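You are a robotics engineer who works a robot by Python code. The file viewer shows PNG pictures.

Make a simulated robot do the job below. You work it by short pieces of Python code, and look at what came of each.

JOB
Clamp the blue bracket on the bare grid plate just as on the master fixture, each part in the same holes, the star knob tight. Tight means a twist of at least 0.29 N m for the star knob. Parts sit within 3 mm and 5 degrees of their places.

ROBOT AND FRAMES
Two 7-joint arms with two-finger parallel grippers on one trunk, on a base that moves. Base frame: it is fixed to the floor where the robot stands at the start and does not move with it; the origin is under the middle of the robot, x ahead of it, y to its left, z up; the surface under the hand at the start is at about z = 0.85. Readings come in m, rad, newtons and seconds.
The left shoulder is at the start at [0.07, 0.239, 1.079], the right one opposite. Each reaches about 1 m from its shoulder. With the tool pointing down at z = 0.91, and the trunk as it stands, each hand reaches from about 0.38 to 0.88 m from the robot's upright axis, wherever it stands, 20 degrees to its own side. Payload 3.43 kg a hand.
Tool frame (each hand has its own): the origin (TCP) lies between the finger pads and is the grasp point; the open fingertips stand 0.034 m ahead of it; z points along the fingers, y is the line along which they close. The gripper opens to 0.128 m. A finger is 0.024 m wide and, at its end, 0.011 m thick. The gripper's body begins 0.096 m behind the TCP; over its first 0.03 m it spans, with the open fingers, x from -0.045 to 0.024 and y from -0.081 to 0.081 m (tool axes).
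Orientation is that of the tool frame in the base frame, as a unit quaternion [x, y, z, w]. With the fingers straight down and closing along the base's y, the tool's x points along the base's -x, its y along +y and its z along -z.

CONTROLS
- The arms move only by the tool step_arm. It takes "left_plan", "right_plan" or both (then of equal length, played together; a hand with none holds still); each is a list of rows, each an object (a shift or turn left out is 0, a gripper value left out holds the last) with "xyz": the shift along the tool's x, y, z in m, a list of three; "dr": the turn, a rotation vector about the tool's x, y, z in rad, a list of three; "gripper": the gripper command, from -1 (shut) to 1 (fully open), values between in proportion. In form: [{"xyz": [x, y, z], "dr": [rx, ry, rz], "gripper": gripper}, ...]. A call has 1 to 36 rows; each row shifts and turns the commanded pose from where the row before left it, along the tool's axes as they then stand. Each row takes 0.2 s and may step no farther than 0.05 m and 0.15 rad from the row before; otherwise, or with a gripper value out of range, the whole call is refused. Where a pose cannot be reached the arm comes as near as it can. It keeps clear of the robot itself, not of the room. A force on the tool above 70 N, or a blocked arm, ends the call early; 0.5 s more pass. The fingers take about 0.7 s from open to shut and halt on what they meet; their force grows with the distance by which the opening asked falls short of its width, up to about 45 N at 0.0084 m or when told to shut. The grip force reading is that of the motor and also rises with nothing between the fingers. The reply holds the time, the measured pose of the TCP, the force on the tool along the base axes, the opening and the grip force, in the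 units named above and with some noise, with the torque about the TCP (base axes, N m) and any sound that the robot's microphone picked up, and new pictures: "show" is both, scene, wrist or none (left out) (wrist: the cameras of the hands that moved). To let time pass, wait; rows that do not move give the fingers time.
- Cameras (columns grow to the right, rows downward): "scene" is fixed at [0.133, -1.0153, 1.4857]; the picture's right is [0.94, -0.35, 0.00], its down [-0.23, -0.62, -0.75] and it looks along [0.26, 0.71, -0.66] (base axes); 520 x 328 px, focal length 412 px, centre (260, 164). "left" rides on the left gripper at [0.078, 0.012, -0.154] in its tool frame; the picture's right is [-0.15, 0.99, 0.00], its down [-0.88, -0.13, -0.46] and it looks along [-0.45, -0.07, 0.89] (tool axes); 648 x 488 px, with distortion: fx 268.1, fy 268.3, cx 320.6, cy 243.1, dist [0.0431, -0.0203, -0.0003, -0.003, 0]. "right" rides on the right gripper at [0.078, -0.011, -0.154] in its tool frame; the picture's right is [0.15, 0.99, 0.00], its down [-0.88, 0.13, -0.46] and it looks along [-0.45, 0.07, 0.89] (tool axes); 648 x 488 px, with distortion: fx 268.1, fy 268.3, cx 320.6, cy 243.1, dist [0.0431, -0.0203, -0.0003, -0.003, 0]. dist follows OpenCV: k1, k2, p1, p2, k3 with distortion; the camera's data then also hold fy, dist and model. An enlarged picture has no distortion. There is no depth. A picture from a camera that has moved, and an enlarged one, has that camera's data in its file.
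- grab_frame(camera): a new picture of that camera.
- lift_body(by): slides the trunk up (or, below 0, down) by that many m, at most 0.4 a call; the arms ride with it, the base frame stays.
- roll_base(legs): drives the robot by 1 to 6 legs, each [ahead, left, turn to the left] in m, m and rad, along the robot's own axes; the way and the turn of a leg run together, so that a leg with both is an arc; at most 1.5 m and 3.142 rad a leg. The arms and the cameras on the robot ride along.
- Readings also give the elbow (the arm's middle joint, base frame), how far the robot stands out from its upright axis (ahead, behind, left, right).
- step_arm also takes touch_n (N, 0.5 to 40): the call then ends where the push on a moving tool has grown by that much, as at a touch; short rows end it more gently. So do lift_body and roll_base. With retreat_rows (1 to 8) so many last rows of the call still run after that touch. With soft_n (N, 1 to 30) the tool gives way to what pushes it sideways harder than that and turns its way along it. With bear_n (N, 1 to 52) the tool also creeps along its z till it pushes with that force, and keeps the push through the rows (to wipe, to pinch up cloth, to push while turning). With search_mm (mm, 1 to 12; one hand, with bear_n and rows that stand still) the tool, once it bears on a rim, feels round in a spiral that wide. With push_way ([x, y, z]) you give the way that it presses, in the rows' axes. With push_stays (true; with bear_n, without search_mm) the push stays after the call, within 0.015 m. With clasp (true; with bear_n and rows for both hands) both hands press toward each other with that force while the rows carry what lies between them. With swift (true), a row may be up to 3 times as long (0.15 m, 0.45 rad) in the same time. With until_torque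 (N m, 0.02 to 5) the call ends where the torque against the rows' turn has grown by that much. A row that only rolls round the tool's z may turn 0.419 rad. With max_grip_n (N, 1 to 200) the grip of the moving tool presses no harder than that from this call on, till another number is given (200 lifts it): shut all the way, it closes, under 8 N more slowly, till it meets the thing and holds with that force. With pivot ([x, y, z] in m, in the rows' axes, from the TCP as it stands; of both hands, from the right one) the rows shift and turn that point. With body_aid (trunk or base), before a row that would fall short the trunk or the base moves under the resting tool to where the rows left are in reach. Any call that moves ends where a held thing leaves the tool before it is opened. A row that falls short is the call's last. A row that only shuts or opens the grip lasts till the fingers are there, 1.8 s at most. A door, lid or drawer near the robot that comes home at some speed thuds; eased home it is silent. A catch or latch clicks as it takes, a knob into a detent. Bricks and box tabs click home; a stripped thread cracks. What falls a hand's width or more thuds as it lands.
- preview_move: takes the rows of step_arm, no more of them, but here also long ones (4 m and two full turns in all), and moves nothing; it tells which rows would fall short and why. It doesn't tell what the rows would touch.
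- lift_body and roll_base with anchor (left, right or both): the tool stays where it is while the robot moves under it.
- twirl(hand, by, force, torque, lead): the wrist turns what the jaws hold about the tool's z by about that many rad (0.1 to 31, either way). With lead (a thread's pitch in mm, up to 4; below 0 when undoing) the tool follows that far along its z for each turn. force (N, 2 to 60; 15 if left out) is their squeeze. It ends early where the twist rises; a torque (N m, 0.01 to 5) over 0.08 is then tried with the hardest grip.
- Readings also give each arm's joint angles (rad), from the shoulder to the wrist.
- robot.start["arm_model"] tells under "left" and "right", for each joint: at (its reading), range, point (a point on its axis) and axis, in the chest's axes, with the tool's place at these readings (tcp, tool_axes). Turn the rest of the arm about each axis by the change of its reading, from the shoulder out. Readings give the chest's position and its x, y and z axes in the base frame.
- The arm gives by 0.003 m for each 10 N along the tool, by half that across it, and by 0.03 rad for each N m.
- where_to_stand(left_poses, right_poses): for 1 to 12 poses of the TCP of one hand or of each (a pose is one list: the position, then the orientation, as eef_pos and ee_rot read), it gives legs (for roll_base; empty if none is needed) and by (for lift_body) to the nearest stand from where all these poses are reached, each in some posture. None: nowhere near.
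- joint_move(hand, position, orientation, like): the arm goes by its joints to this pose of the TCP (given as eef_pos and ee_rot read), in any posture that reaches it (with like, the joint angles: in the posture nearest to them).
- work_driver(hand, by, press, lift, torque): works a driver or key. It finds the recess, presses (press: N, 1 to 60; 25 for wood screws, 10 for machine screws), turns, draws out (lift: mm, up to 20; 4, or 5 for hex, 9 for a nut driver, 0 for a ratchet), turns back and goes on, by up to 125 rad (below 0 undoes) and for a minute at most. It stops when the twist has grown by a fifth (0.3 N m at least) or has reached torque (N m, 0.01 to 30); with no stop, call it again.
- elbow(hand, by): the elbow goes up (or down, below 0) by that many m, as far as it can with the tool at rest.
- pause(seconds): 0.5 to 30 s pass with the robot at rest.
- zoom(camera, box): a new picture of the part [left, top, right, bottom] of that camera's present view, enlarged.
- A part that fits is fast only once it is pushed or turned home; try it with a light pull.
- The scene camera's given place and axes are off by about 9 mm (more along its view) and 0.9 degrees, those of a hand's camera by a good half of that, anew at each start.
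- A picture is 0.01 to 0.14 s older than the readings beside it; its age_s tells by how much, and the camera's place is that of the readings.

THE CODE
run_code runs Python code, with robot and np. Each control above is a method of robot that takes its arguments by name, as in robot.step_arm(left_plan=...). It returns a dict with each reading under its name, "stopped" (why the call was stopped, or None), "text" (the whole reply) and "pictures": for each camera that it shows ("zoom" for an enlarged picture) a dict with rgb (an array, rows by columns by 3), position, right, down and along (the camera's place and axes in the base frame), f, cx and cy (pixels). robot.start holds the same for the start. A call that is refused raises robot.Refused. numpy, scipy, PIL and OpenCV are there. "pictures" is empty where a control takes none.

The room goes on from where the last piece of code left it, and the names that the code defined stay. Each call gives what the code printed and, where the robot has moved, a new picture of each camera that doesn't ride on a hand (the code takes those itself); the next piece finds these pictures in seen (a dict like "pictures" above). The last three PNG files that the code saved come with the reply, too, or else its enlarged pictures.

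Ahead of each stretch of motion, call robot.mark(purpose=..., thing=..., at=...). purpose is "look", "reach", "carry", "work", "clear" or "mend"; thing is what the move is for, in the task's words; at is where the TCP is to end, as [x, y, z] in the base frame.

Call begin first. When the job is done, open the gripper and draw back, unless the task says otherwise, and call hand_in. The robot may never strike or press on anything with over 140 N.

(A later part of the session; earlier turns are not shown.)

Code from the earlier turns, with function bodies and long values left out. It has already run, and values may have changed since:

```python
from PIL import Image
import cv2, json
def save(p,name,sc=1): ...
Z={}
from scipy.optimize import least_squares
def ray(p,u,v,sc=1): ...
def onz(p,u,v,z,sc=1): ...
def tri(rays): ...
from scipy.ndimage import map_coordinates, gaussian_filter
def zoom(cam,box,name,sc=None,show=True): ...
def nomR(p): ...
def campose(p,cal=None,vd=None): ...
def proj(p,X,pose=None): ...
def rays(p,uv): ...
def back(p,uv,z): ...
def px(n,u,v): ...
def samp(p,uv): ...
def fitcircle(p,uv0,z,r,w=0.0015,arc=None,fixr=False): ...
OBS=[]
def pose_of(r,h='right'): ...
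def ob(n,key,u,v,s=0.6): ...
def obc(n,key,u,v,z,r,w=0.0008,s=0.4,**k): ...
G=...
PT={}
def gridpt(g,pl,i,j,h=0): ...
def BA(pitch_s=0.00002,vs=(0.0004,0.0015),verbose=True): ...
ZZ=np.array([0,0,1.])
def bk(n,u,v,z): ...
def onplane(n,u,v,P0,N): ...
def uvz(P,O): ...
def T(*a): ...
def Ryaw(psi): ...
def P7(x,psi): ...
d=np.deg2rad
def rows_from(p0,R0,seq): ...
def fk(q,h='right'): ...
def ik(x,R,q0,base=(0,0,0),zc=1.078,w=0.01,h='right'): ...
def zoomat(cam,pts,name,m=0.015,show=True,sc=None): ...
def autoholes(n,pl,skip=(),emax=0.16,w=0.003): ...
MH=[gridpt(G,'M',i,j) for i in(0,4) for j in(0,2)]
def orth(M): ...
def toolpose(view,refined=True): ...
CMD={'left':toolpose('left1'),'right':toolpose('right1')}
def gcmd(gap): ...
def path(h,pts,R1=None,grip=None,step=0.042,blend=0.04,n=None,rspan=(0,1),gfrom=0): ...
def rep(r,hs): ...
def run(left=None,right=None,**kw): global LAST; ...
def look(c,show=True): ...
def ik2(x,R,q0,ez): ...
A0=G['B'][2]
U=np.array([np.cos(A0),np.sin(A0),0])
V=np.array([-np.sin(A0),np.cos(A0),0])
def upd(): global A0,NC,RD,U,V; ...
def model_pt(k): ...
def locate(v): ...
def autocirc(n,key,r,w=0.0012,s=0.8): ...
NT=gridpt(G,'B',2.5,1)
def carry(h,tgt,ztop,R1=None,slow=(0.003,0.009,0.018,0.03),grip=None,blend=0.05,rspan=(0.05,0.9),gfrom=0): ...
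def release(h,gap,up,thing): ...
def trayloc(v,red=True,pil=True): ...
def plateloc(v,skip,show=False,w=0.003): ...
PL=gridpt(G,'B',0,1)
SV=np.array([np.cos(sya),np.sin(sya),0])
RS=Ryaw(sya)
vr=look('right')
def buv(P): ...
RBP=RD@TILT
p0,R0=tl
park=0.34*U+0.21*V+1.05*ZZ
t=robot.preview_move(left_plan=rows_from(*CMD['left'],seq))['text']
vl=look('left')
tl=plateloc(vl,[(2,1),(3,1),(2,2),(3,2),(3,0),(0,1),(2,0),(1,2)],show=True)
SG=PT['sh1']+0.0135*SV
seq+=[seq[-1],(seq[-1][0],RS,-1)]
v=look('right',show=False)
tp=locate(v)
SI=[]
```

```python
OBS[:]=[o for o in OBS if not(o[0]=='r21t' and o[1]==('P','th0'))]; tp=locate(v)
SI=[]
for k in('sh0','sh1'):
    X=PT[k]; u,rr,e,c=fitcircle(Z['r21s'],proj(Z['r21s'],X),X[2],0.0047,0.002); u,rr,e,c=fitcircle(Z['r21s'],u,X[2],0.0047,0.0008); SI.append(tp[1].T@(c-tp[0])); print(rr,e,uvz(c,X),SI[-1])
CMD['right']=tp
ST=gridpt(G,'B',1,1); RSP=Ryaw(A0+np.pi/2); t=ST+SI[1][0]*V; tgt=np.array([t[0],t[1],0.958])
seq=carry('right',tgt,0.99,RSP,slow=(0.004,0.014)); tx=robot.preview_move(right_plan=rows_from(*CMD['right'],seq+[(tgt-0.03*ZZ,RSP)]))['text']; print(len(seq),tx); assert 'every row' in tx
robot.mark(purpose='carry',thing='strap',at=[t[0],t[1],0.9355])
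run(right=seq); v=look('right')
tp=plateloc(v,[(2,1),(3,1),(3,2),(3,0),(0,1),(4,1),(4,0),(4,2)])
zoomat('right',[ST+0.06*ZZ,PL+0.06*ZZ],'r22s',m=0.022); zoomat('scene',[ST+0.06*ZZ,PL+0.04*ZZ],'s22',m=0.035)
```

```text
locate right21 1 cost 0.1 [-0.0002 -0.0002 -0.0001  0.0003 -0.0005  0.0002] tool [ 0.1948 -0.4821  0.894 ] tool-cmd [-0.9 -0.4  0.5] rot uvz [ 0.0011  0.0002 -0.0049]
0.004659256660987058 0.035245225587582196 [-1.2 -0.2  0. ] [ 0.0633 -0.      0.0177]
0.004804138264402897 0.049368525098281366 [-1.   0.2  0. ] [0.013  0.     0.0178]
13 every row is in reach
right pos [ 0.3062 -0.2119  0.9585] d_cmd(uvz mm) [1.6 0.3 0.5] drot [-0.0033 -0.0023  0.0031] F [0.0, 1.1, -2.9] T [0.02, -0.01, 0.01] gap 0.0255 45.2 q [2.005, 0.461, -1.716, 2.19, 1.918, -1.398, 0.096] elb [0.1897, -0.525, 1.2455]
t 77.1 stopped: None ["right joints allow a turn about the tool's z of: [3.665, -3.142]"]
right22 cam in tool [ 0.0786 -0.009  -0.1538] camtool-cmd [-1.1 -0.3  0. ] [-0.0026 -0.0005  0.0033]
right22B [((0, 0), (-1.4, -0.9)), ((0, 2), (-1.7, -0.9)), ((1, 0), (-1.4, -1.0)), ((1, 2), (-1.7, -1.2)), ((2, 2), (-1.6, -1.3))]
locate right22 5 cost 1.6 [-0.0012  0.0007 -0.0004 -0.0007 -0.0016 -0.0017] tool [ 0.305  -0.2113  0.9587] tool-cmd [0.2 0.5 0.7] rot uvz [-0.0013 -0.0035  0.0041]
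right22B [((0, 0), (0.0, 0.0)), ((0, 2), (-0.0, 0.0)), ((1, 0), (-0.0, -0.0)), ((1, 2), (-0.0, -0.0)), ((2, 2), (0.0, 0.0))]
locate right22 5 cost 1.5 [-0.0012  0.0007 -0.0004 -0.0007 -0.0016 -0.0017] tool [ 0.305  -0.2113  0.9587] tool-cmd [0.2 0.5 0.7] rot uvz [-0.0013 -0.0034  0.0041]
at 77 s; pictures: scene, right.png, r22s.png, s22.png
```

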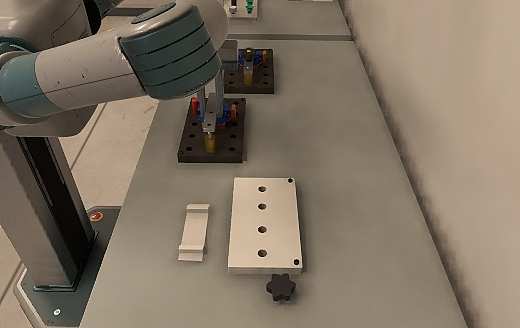

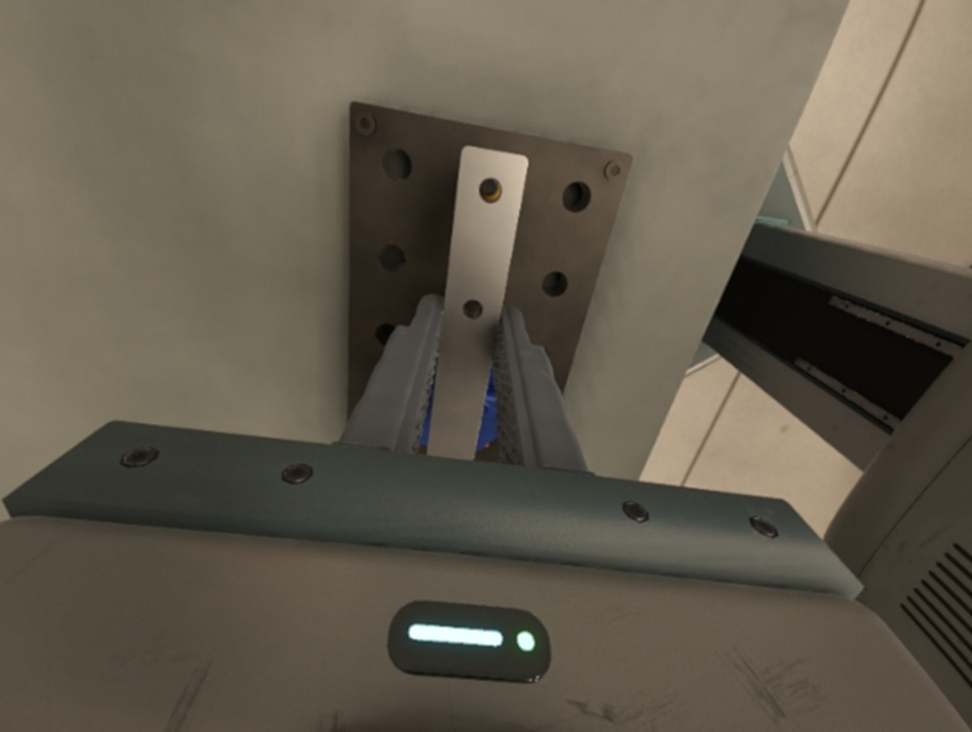

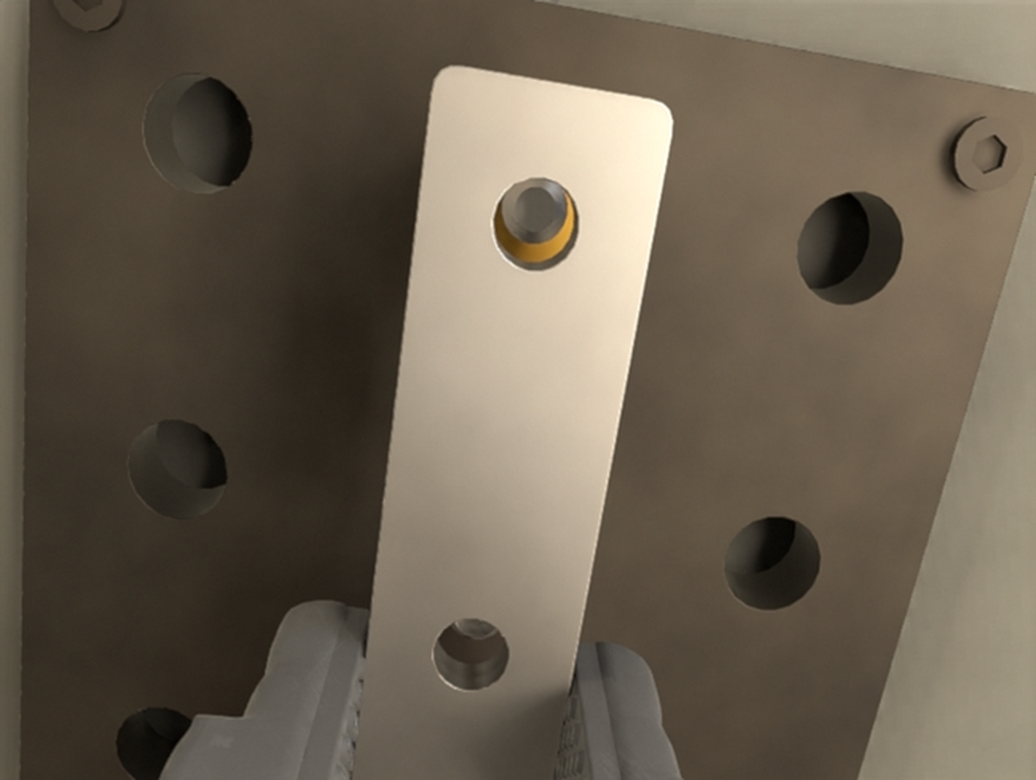

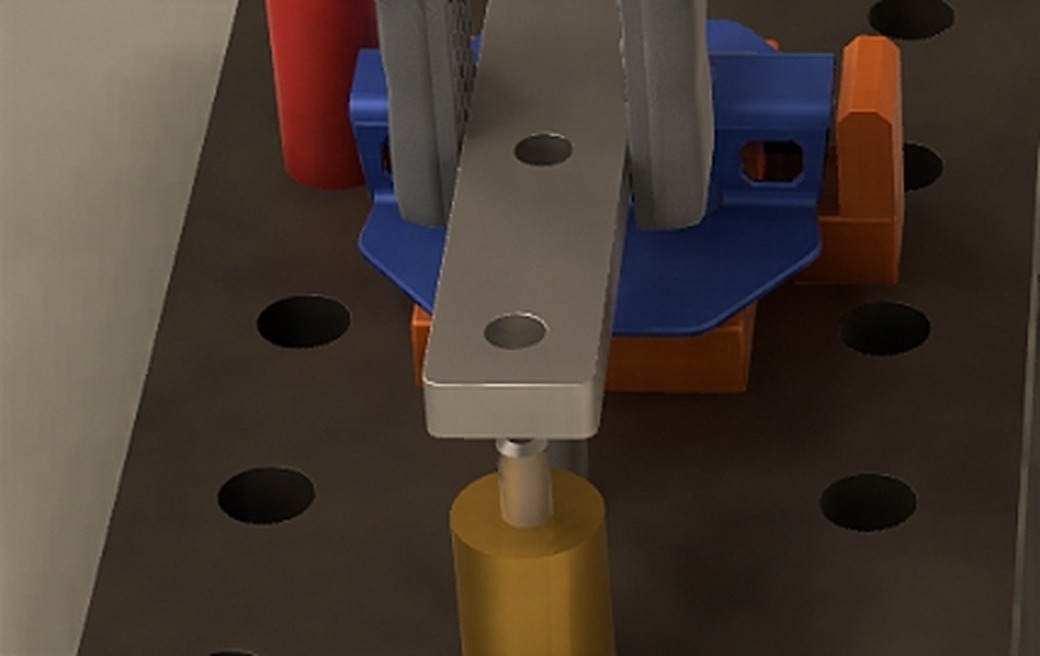

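```python
h0=T(('r22s',535,224),('s22',516,331)); h1=T(('r22s',471,654),('s22',543,149)); print(uvz(h0[0],PL),h0[1],uvz(h1[0],ST),h1[1])
ptip=bk('r22s',534,211,PL[2]+0.0496); print('pillar tip',uvz(ptip,PL))
off=((h0[0]-ptip)+(h1[0]-ST))/2; off[2]=0; print('off',uvz(off,np.zeros(3))); assert np.linalg.norm(off)<0.0015
CMD['right']=tp; t=tp[0]-off
seq=[(np.array([t[0],t[1],z]),tp[1],None) for z in (0.956,0.952,0.948,0.944,0.94,0.937,0.9345,0.932)]
run(right=seq,touch_n=7); v=look('right',show=False)
tp=plateloc(v,[(2,1),(3,1),(3,2),(3,0),(0,1),(4,1),(4,0),(4,2)])
zoomat('right',[ST+0.045*ZZ,PL+0.045*ZZ],'r23s',m=0.022); zoomat('scene',[ST+0.06*ZZ,PL+0.04*ZZ],'s23',m=0.035)
```

```text
[ 0.9  0.1 68.9] [0.0001, 0.0001] [ 0.4 -0.1 69. ] [0.0001, 0.0001]
pillar tip [ 0.5 -0.2 49.6]
off [0.4 0.1 0. ]
right pos [ 0.3045 -0.2134  0.9346] d_cmd(uvz mm) [ 0.7 -2.1  2.6] drot [-0.0004  0.0033 -0.001 ] F [-0.2, 1.9, -3.1] T [0.02, -0.01, 0.01] gap 0.0255 45.2 q [1.967, 0.461, -1.738, 2.211, 1.862, -1.377, 0.119] elb [0.1974, -0.5294, 1.2268]
t 79.5 stopped: stopped in row 8 (right hand): the force on the tool changed by as much as was asked; the commanded pose now lies on the row's line, as far along as the tool got ["right joints allow a turn about the tool's z of: [3.491, -3.142]", "stopped in row 8 (right hand): the force on the tool changed by as much as was asked; the commanded pose now lies on the row's line, as far along as the tool got"]
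right23 cam in tool [ 0.0767 -0.0106 -0.155 ] camtool-cmd [-0.2 -0.9  3.2] [-0.0008  0.0038  0.0002]
right23B [((0, 0), (-0.6, -0.1)), ((0, 2), (-0.4, -0.1)), ((1, 0), (-0.6, -0.1)), ((1, 2), (-0.4, -0.2)), ((2, 2), (-0.3, -0.1))]
locate right23 5 cost 0.6 [-0.0003 -0.0001  0.0003 -0.0001 -0.0007 -0.0009] tool [ 0.3044 -0.2119  0.9349] tool-cmd [ 0.2 -0.7  2.9] rot uvz [-0.0018  0.0023  0.0007]
right23B [((0, 0), (-0.0, 0.0)), ((0, 2), (0.0, 0.1)), ((1, 0), (-0.0, -0.0)), ((1, 2), (0.0, -0.1)), ((2, 2), (0.0, -0.0))]
locate right23 5 cost 0.6 [-0.0003 -0.0001  0.0003 -0.0001 -0.0007 -0.0009] tool [ 0.3044 -0.2119  0.9349] tool-cmd [ 0.2 -0.7  2.9] rot uvz [-0.0018  0.0023  0.0007]
at 80 s; pictures: scene, r23s.png, s23.png
```

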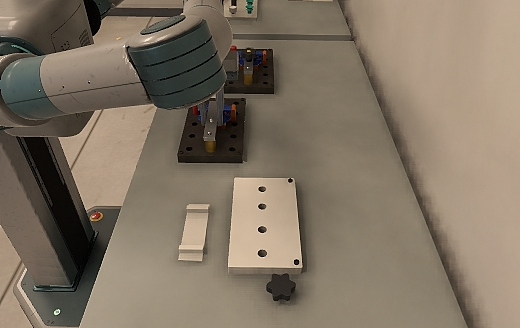

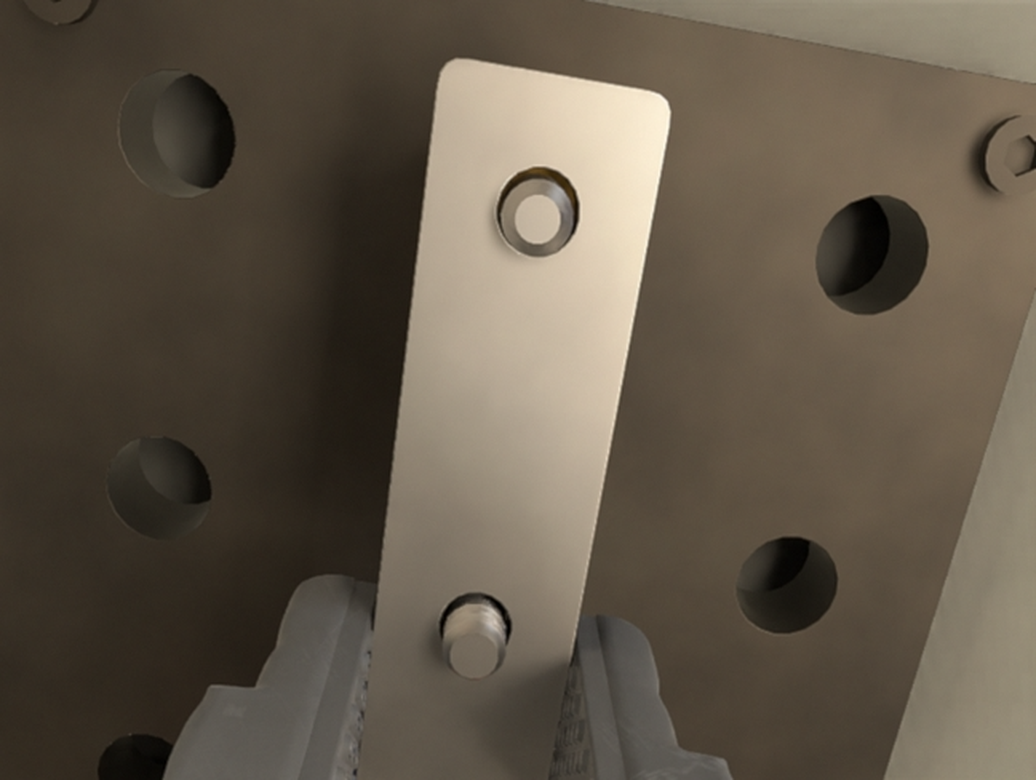

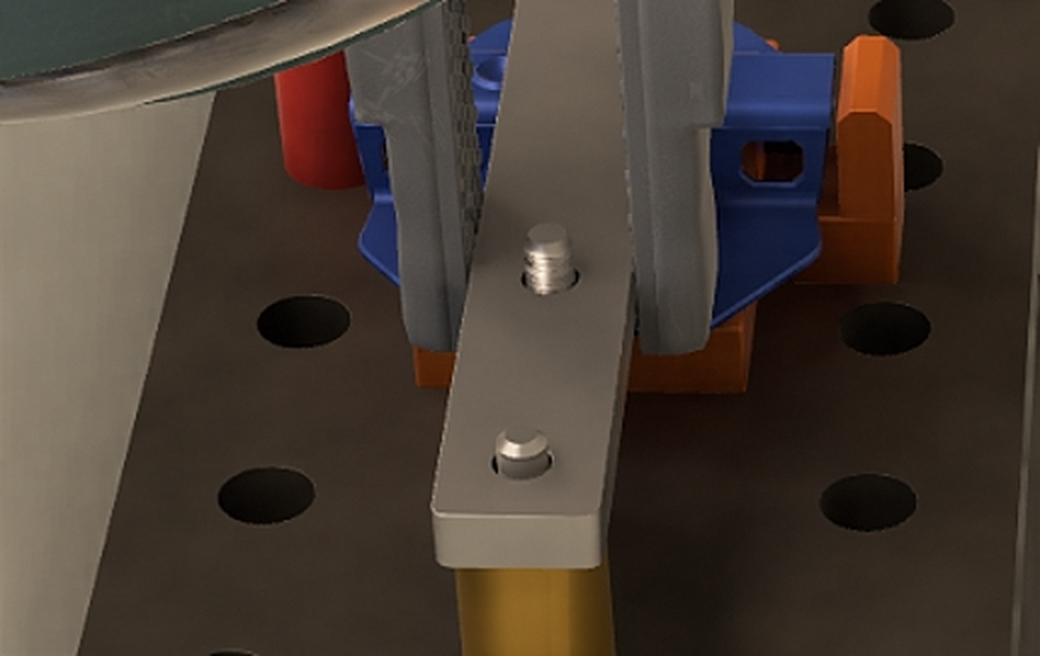

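```python
def ortho(p,C,hw=0.035,N=420):
    s=np.linspace(-hw,hw,N); P=C+s[None,:,None]*U-s[:,None,None]*V
    return samp(p,proj(p,P))
KC=PT['knob'].copy()
zoomat('scene',[KC-0.01*ZZ],'kS2',m=0.033,show=False)
ims=[ortho(Z[n],KC) for n in('kS2','r4k','r3k','kR')]
im=np.vstack([np.hstack(ims[:2]),np.hstack(ims[2:])]); im=255*(im/255)**0.6
Image.fromarray(im.astype(np.uint8)).save('o.png')
```

```text
at 80 s; pictures: o.png
```

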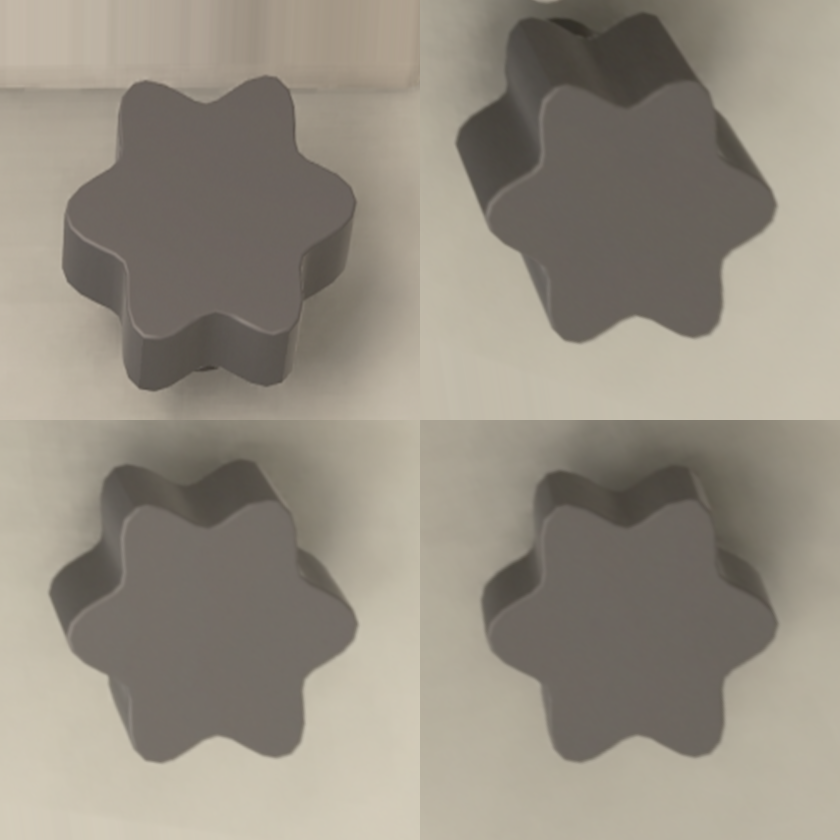

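```python
CMD['right']=tp
release('right',0.058,0.04,'strap')
KC=PT['knob']+0.0004*U-0.00015*V; kya=A0+d(122.3); RK=Ryaw(kya)
tgt=np.array([KC[0],KC[1],0.928]); p0=CMD['right'][0]
seq=path('right',[[p0[0],p0[1],0.99],[tgt[0],tgt[1],0.975],tgt],RK)
t=robot.preview_move(right_plan=rows_from(*CMD['right'],seq+[(tgt-0.035*ZZ,RK)]))['text']; print(len(seq),t); assert 'every row' in t
robot.mark(purpose='reach',thing='star knob',at=[KC[0],KC[1],0.8965])
run(right=seq); v=look('right')
zoomat('scene',[PT['red']-0.04*ZZ,PT['pilsh']-0.035*ZZ],'s24',m=0.03)
zoomat('right',[KC],'r24k',m=0.04)
```

```text
right pos [ 0.3039 -0.2113  0.9748] d_cmd(uvz mm) [-0.7  0.4 -0.1] drot [ 0.0005  0.0005 -0.0017] F [0.2, 0.0, -0.3] T [-0.01, 0.03, 0.01] gap 0.0578 0.1 q [2.019, 0.466, -1.682, 2.178, 1.951, -1.428, 0.087] elb [0.1859, -0.5231, 1.2468]
t 81.1 stopped: None ["right joints allow a turn about the tool's z of: [3.665, -3.142]"]
14 every row is in reach
right pos [ 0.2999 -0.6656  0.9272] d_cmd(uvz mm) [-0.5 -0.8 -0.8] drot [ 0.0044 -0.001   0.0002] F [0.5, 0.4, -0.1] T [0.03, -0.02, 0.01] gap 0.0578 0.0 q [1.854, 1.15, -1.737, 1.623, 1.691, -1.655, -1.667] elb [-0.0385, -0.6724, 1.1316]
t 84.5 stopped: None ["right joints allow a turn about the tool's z of: [4.712, -1.222]"]
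right24 cam in tool [ 0.0776 -0.0099 -0.1538] camtool-cmd [-2.  -1.4 -1.3] [ 0.0037  0.0001 -0.0005]
at 85 s; pictures: scene, right.png, s24.png, r24k.png
```

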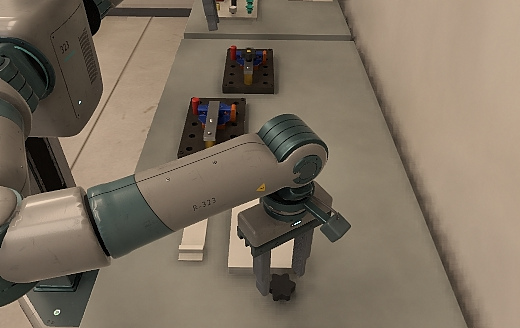

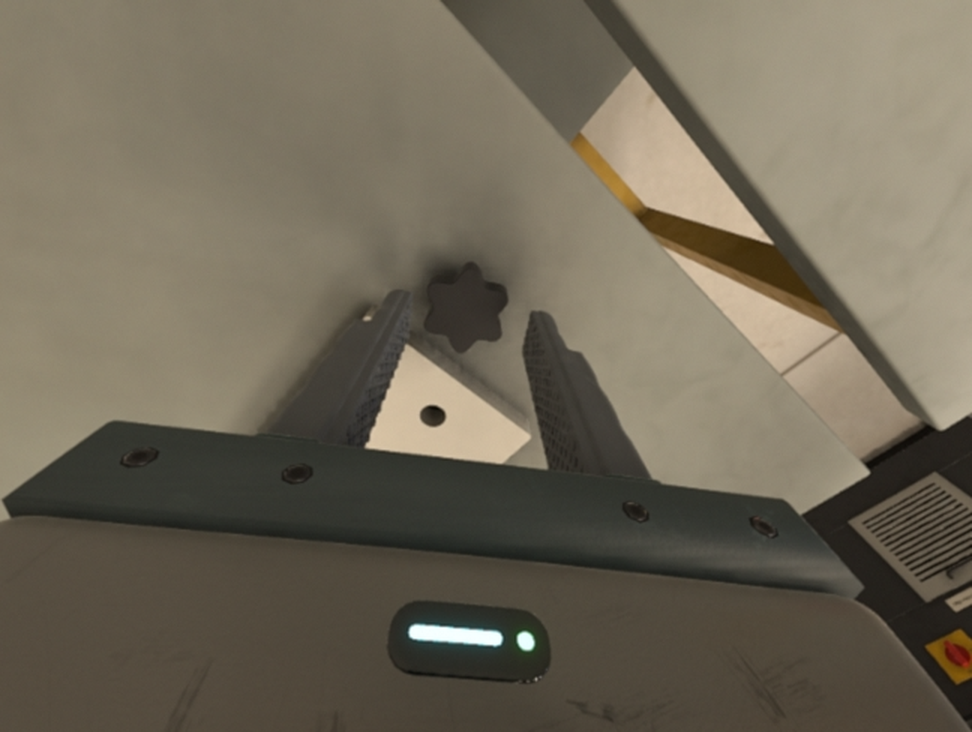

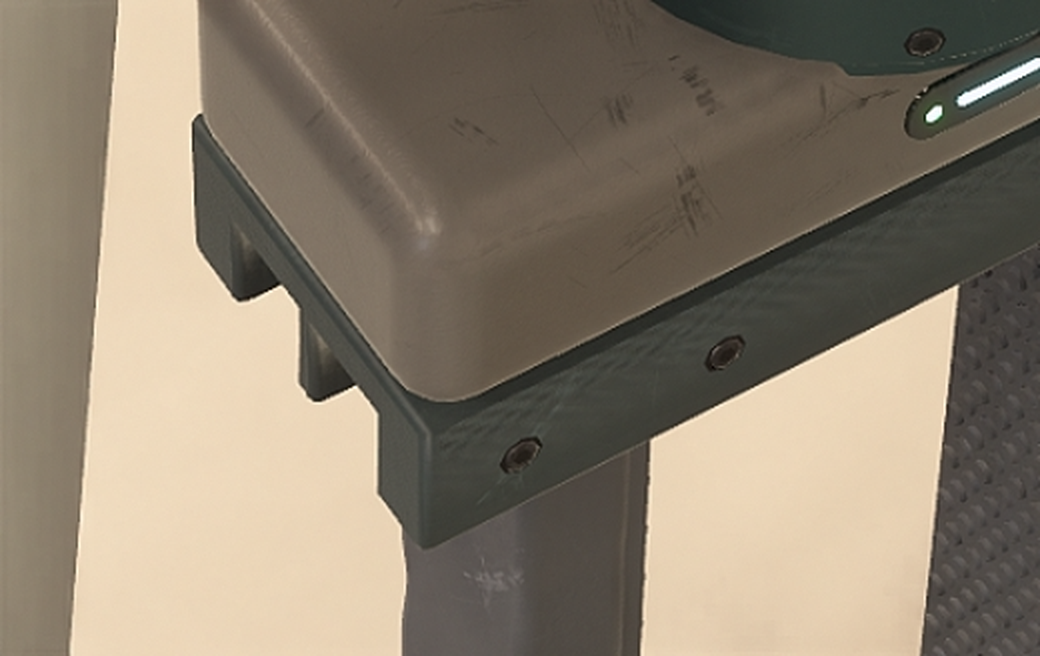

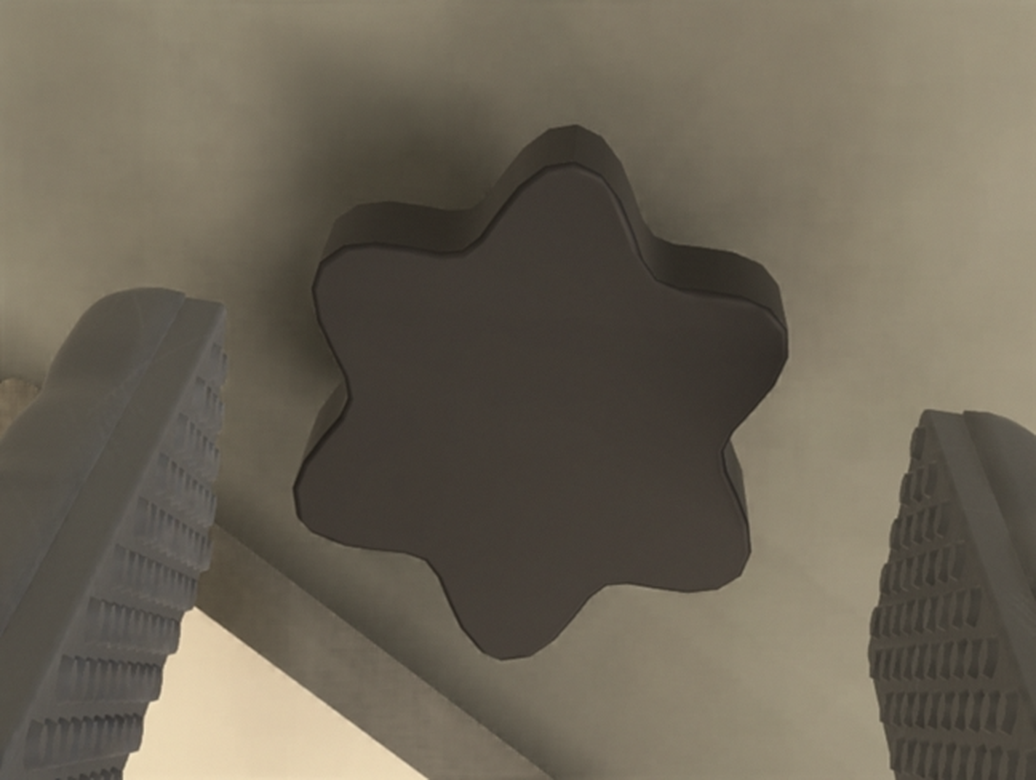

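```python
SHP=np.array([0.0206,0.0032,0.0002,0.0])
def rstar(ph,s): return s[0]+s[1]*np.cos(6*ph)+s[2]*np.cos(12*ph)+s[3]*np.cos(18*ph)
def fitstar(p,C,a,free=False,w=0.0025,draw=None):
    C=np.array(C,float); s=SHP.copy(); th=np.linspace(0,2*np.pi,240,endpoint=False); e=np.stack([np.cos(th),np.sin(th),0*th],-1); k=1.
    for ww in(w,w*0.6,0.001,0.0006):
        t=np.linspace(-ww,ww,41); r0=k*rstar(th-a,s); I=samp(p,proj(p,C+e[:,None]*(r0[:,None]+t)[...,None]))
        g=np.linalg.norm(np.gradient(gaussian_filter(I,(0,1.5,0),mode='nearest'),axis=1),axis=-1); gm=g.max(1,keepdims=True); wt=np.clip(g-0.7*gm,0,None)+1e-12
        Q=C+e*(r0+(wt*t).sum(1)/wt.sum(1))[:,None]; W=np.clip(gm[:,0]/np.percentile(gm,40),0,1)
        def f(x):
            q=Q[:,:2]-x[:2]; return W*(np.linalg.norm(q,axis=1)-(rstar(np.arctan2(q[:,1],q[:,0])-x[2],x[3:]) if free else x[3]*rstar(np.arctan2(q[:,1],q[:,0])-x[2],s)))*1000
        o=least_squares(f,np.r_[C[:2],a,s if free else k],loss='cauchy',f_scale=0.2 if ww<0.002 else 0.6,x_scale='jac'); C[:2]=o.x[:2]; a=o.x[2]
        if free: s=o.x[3:]
        else: k=o.x[3]
    if draw:
        im=cv2.resize(np.asarray(p['rgb']).astype(np.uint8),None,fx=1.6,fy=1.6,interpolation=cv2.INTER_CUBIC)
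        for q in proj(p,C+e*k*rstar(th-a,s)[:,None])[::2]: cv2.circle(im,tuple(int(round(x)) for x in (q+0.5)*1.6-0.5),1,(0,255,0),-1)
        Image.fromarray(im).save(draw)
    return C,a,(s if free else k),np.median(np.abs(o.fun))
C,a,s,e=fitstar(Z['kS2'],KC,A0+d(2.3),True); print(uvz(C,KC),np.rad2deg(a-A0),s,e); SHP=s
for n in('r4k','r3k','kR','r24k'):
    C,a,k,e=fitstar(Z[n],KC,A0+d(2.3),draw='o.png'); print(n,uvz(C,KC),np.rad2deg(a-A0),k,e)
tp=toolpose(v); print(tp[0],'in tool',tp[1].T@(C-tp[0]))
zoomat('scene',[KC+0.005*ZZ],'s24k',m=0.045)
```

```text
[-0.2  0.6  0. ] 2.52394048955347 [0.0208 0.0034 0.     0.    ] 0.05925633558695291
r4k [-0.2 -0.1  0. ] 2.434963501976616 1.0007429703861894 0.07448230100652406
r3k [ 0.1 -0.1  0. ] 2.5108589654105513 0.9987655295842964 0.06706783763737838
kR [-0.  -0.1  0. ] 2.5472575779528785 0.99665111972588 0.09132398007898578
r24k [-0.1 -0.   0. ] 2.524183010350275 1.0014435375858828 0.06986642906301258
[ 0.2982 -0.6656  0.9267] in tool [ 0.     -0.0023  0.0487]
at 85 s; pictures: o.png, s24k.png
```

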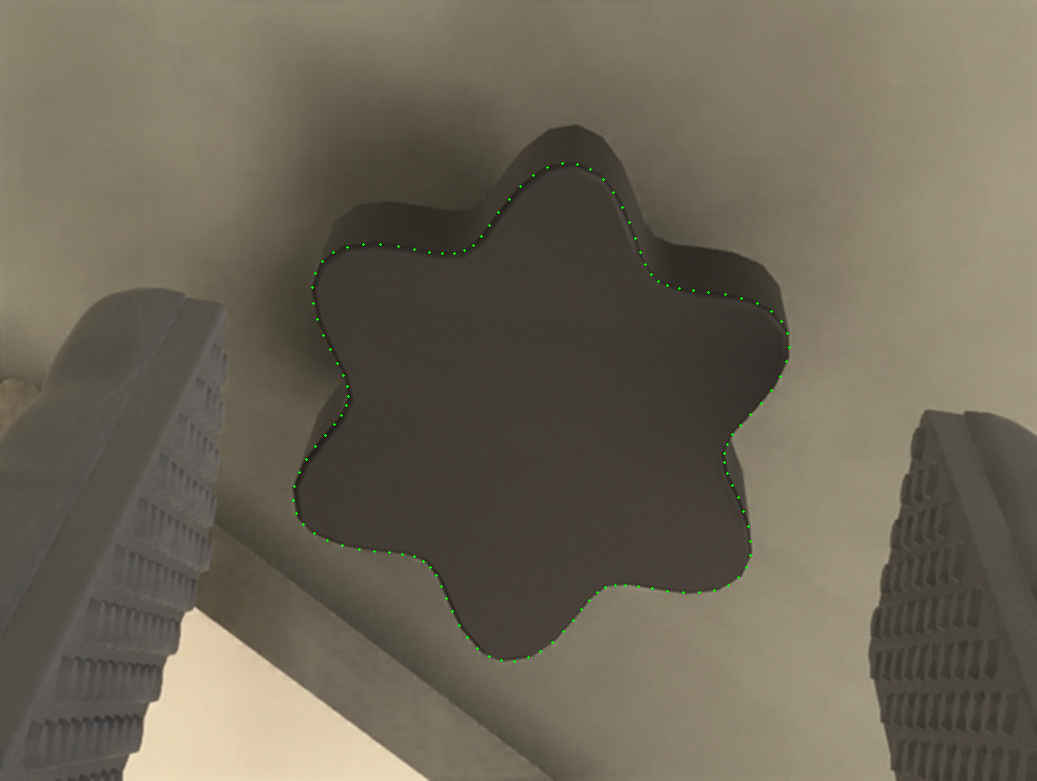

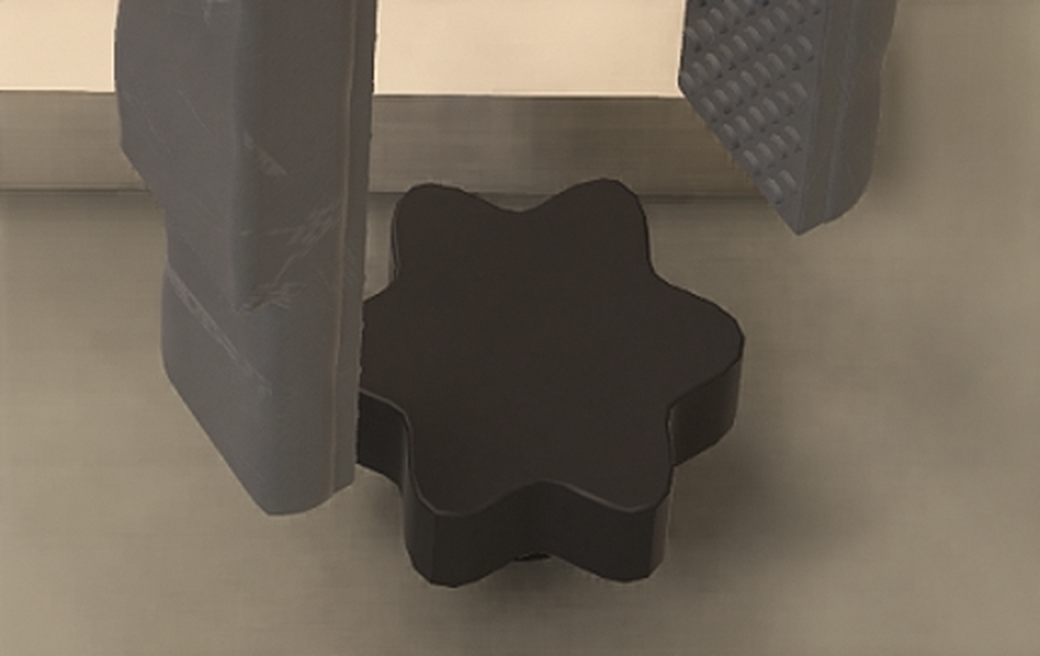

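```python
CMD['right']=tp; RK=Ryaw(A0+d(122.5))
run(right=path('right',[[C[0],C[1],0.8965]],RK,n=3)); v=look('right',show=False); tp=toolpose(v)
def knob_in_tool(v,zt,a0,draw=None,w=0.002):
    tp=toolpose(v); X=tp[0]+tp[1]@[0,0,zt]; zoomat('right',[X],v+'K',m=0.034,show=False); p=Z[v+'K']
    C,a,k,e=fitstar(p,X,a0,draw=draw,w=w); o=campose(p)[0]; C2=o+(C-o)*1.001/k
    ya=np.arctan2(-tp[1][1,0],-tp[1][0,0])
    print('knob in tool',tp[1].T@(C-tp[0]),'by scale',tp[1].T@(C2-tp[0]),'angle rel',round((np.rad2deg(a-ya)+30)%60-30,2),'k',round(k,4),'e',round(e,3)); return C,C2,a
C,C2,a=knob_in_tool(v,0.0185,A0+d(2.5))
dx=(tp[1].T@((C+C2)/2-tp[0]))[0]; print(dx); assert abs(dx)<0.002
p0=CMD['right'][0]+RK[:,0]*(dx if abs(dx)>0.0004 else 0)
run(right=([(p0,RK,None)] if abs(dx)>0.0004 else [])+[(p0,RK,-1)]); v=look('right',show=False); tp=toolpose(v)
C,C2,a=knob_in_tool(v,0.0185,A0+d(2.5),'o.png'); zoomat('scene',[KC+0.005*ZZ],'s26k',m=0.045)
```

```text
right pos [ 0.3013 -0.6651  0.8973] d_cmd(uvz mm) [0.8 0.2 0.8] drot [ 0.0072 -0.0006 -0.0005] F [0.2, -0.3, 0.4] T [0.03, 0.0, -0.03] gap 0.0578 0.0 q [1.799, 1.152, -1.74, 1.632, 1.669, -1.602, -1.662] elb [-0.0408, -0.6755, 1.1228]
t 86.3 stopped: None ["right joints allow a turn about the tool's z of: [4.538, -1.222]"]
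right25 cam in tool [ 0.0769 -0.0124 -0.1536] camtool-cmd [ 1.5  1.6 -0. ] [ 0.0057 -0.0014 -0.0039]
knob in tool [0.0012 0.001  0.0185] by scale [0.0008 0.001  0.0193] angle rel 0.19 k 0.9962 e 0.065
0.000988545293665277
right pos [ 0.3025 -0.6649  0.898 ] d_cmd(uvz mm) [1.3 1.6 1.5] drot [ 0.0056  0.0006 -0.0005] F [-0.1, 0.4, 0.7] T [-0.01, -0.01, 0.0] gap 0.0403 45.0 q [1.826, 1.148, -1.775, 1.628, 1.679, -1.592, -1.665] elb [-0.0373, -0.6735, 1.1275]
t 87.4 stopped: None ["right joints allow a turn about the tool's z of: [4.712, -1.222]"]
right26 cam in tool [ 0.0775 -0.0116 -0.1545] camtool-cmd [1.4 2.1 1.7] [ 0.0049  0.0002 -0.0009]
knob in tool [ 0.0015 -0.      0.0185] by scale [ 0.0012 -0.      0.0193] angle rel -0.47 k 0.9967 e 0.078
at 87 s; pictures: scene, o.png, s26k.png
```

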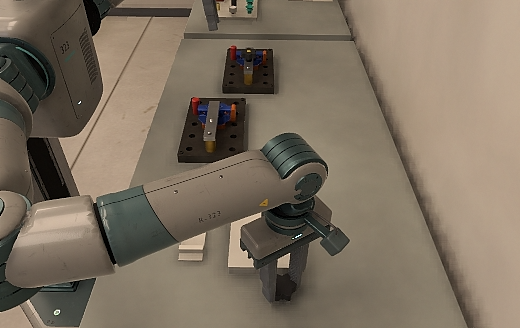

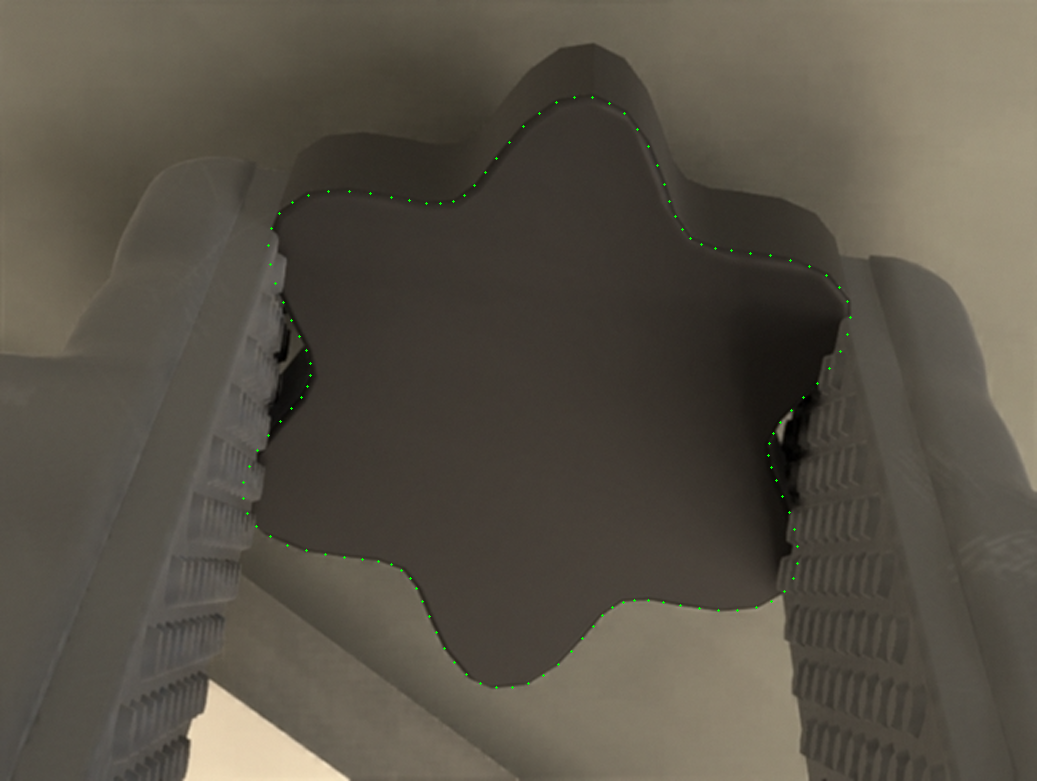

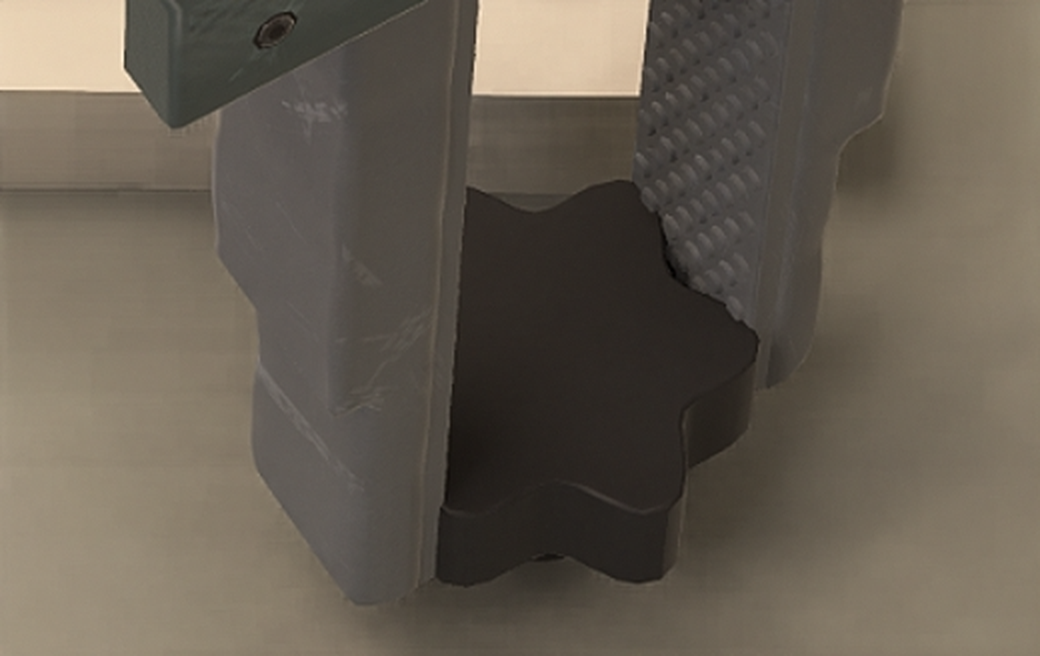

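```python
KI=np.array([0.0011,0.0,0.0196])
CMD['right']=tp
yK=d(218); RKP=Ryaw(yK); t=ST-RKP@KI; tgt=np.array([t[0],t[1],0.981])
seq=carry('right',tgt,1.005,RKP,slow=(0.004,0.014),rspan=(0.1,0.95)); tx=robot.preview_move(right_plan=rows_from(*CMD['right'],seq+[(tgt-0.02*ZZ,RKP)]))['text']; print(len(seq),tx); assert 'every row' in tx
robot.mark(purpose='carry',thing='star knob',at=[t[0],t[1],0.972])
run(right=seq); v=look('right')
tp=plateloc(v,[(2,1),(3,1),(3,2),(3,0),(0,1),(1,0),(2,0)],show=True)
C,C2,a=knob_in_tool(v,0.0196,yK,'o.png'); print(uvz(C,ST),uvz(C2,ST))
```

```text
21 every row is in reach
right pos [ 0.299  -0.2255  0.9763] d_cmd(uvz mm) [ 0.  -1.1 -4.7] drot [-0.0025 -0.0051  0.0005] F [-0.2, 0.2, -0.4] T [-0.01, 0.01, 0.02] gap 0.0403 44.9 q [1.88, 0.508, -1.513, 2.197, 1.902, -1.583, -2.454] elb [0.1901, -0.5442, 1.2023]
t 93.0 stopped: None ["right joints allow a turn about the tool's z of: [6.109, -0.524]"]
right27 cam in tool [ 0.0779 -0.012  -0.1528] camtool-cmd [-0.7 -0.9 -6.2] [-0.0024 -0.0037  0.    ]
right27B [((0, 2), (-1.1, 1.5)), ((1, 2), (-1.0, 1.0)), ((4, 0), (-0.4, 0.4))]
locate right27 3 cost 1.7 [ 0.0006  0.0007 -0.0013 -0.0011  0.002  -0.0001] tool [ 0.2989 -0.2259  0.9764] tool-cmd [ 0.  -1.4 -4.6] rot uvz [-0.0027 -0.0054  0.001 ]
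right27B [((0, 0), (0.1, 0.1)), ((0, 2), (-0.1, 0.1)), ((1, 2), (0.0, -0.1)), ((4, 0), (0.0, -0.0))]
locate right27 4 cost 1.8 [ 0.0006  0.0005 -0.0014 -0.0017  0.0019 -0.0001] tool [ 0.2989 -0.2258  0.9764] tool-cmd [ 0.  -1.4 -4.6] rot uvz [-0.0033 -0.0051  0.0009]
knob in tool [ 0.0009 -0.      0.0196] by scale [0.0005 0.     0.0205] angle rel -0.56 k 0.9957 e 0.096
[ 0.  -1.6 84.5] [-0.2 -2.  83.6]
at 93 s; pictures: scene, right.png, right27B.png, o.png
```

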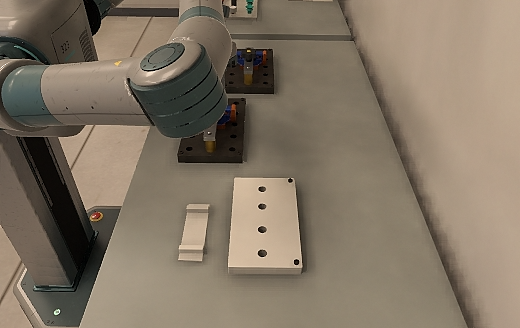

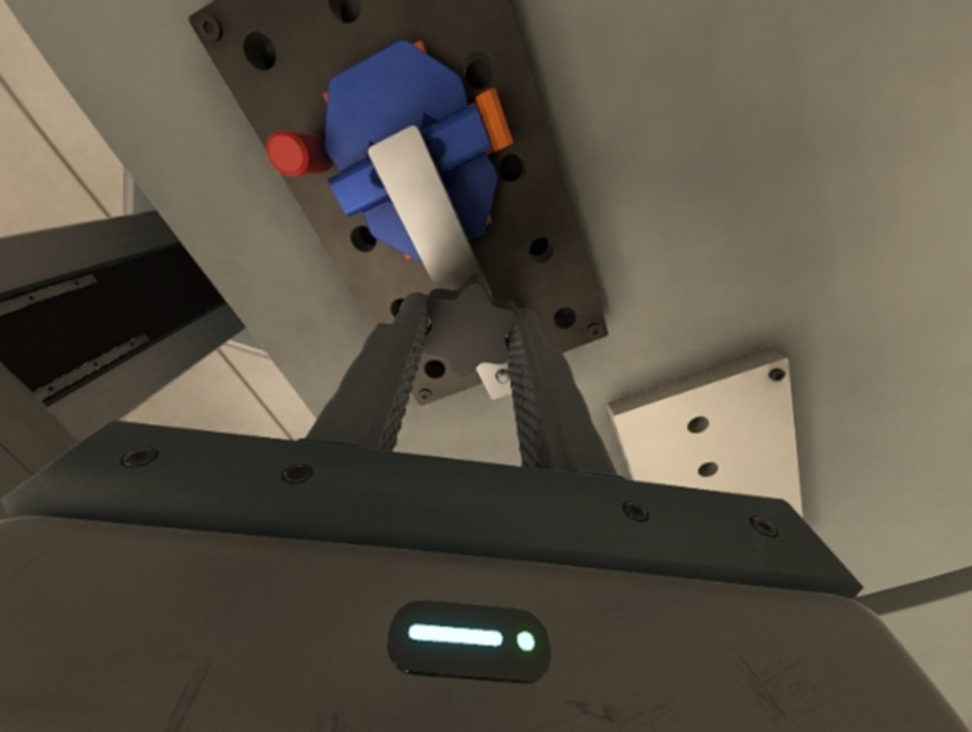

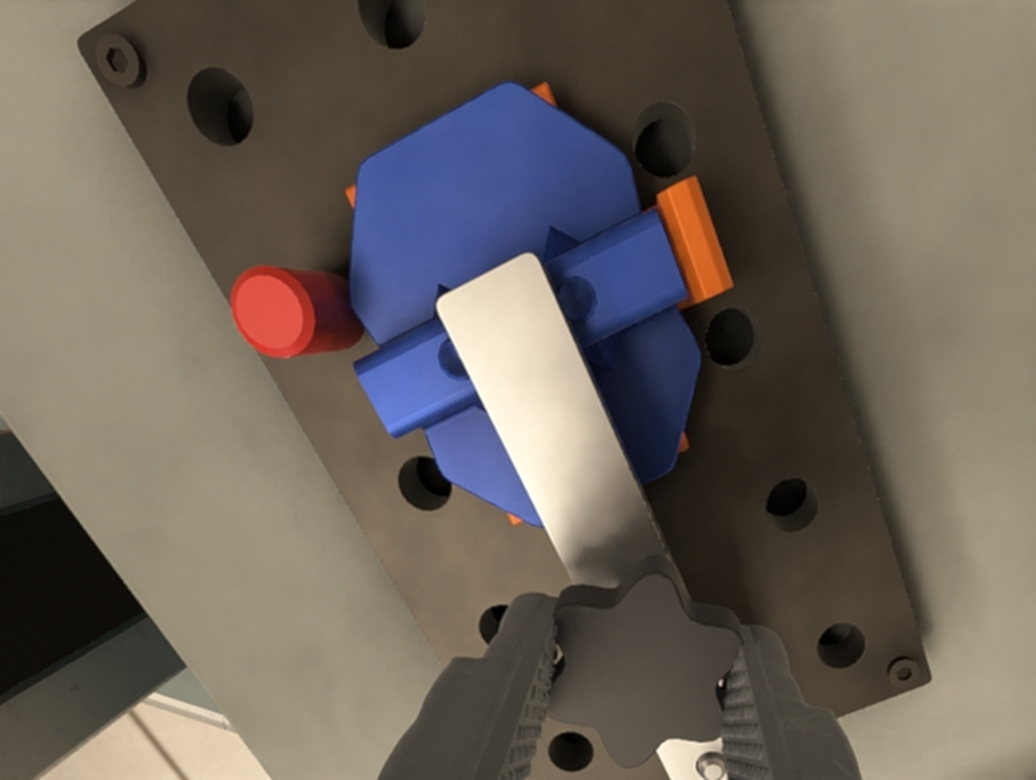

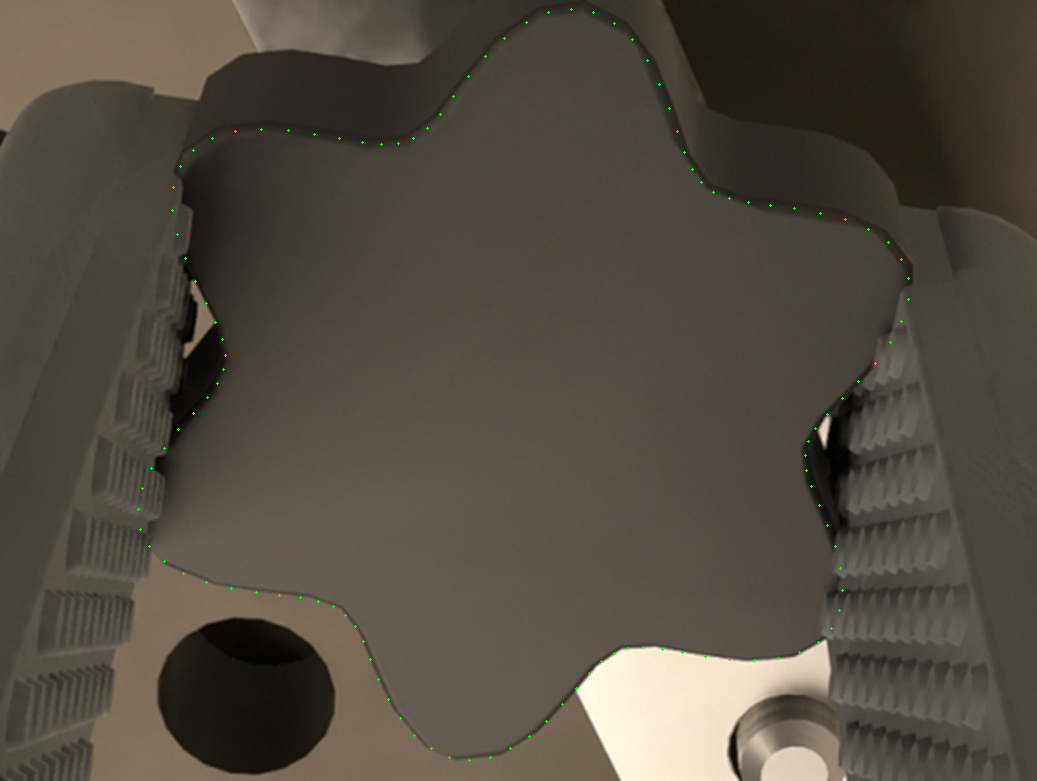

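```python
zoomat('left',[ST+0.068*ZZ],'l28',m=0.032)
Cl,al,kl,el=fitstar(Z['l28'],C,a,draw='o.png',w=0.002); print(uvz(Cl,ST),kl,el)
ol=campose(Z['l28'])[0]; orr=campose(Z[v])[0]
X,e=tri([(ol,(Cl-ol)/np.linalg.norm(Cl-ol)),(orr,(C-orr)/np.linalg.norm(C-orr))]); print(uvz(X,ST),e,tp[1].T@(X-tp[0]))
zoomat('scene',[ST+0.05*ZZ],'s28',m=0.04)
```

```text
[ 0.9 -2.7 84.5] 1.0004244730141219 0.12554356618949958
[ 0.3 -1.2 85.7] [0.0001, 0.0001] [ 0.0014 -0.      0.0184]
at 93 s; pictures: l28.png, o.png, s28.png
```

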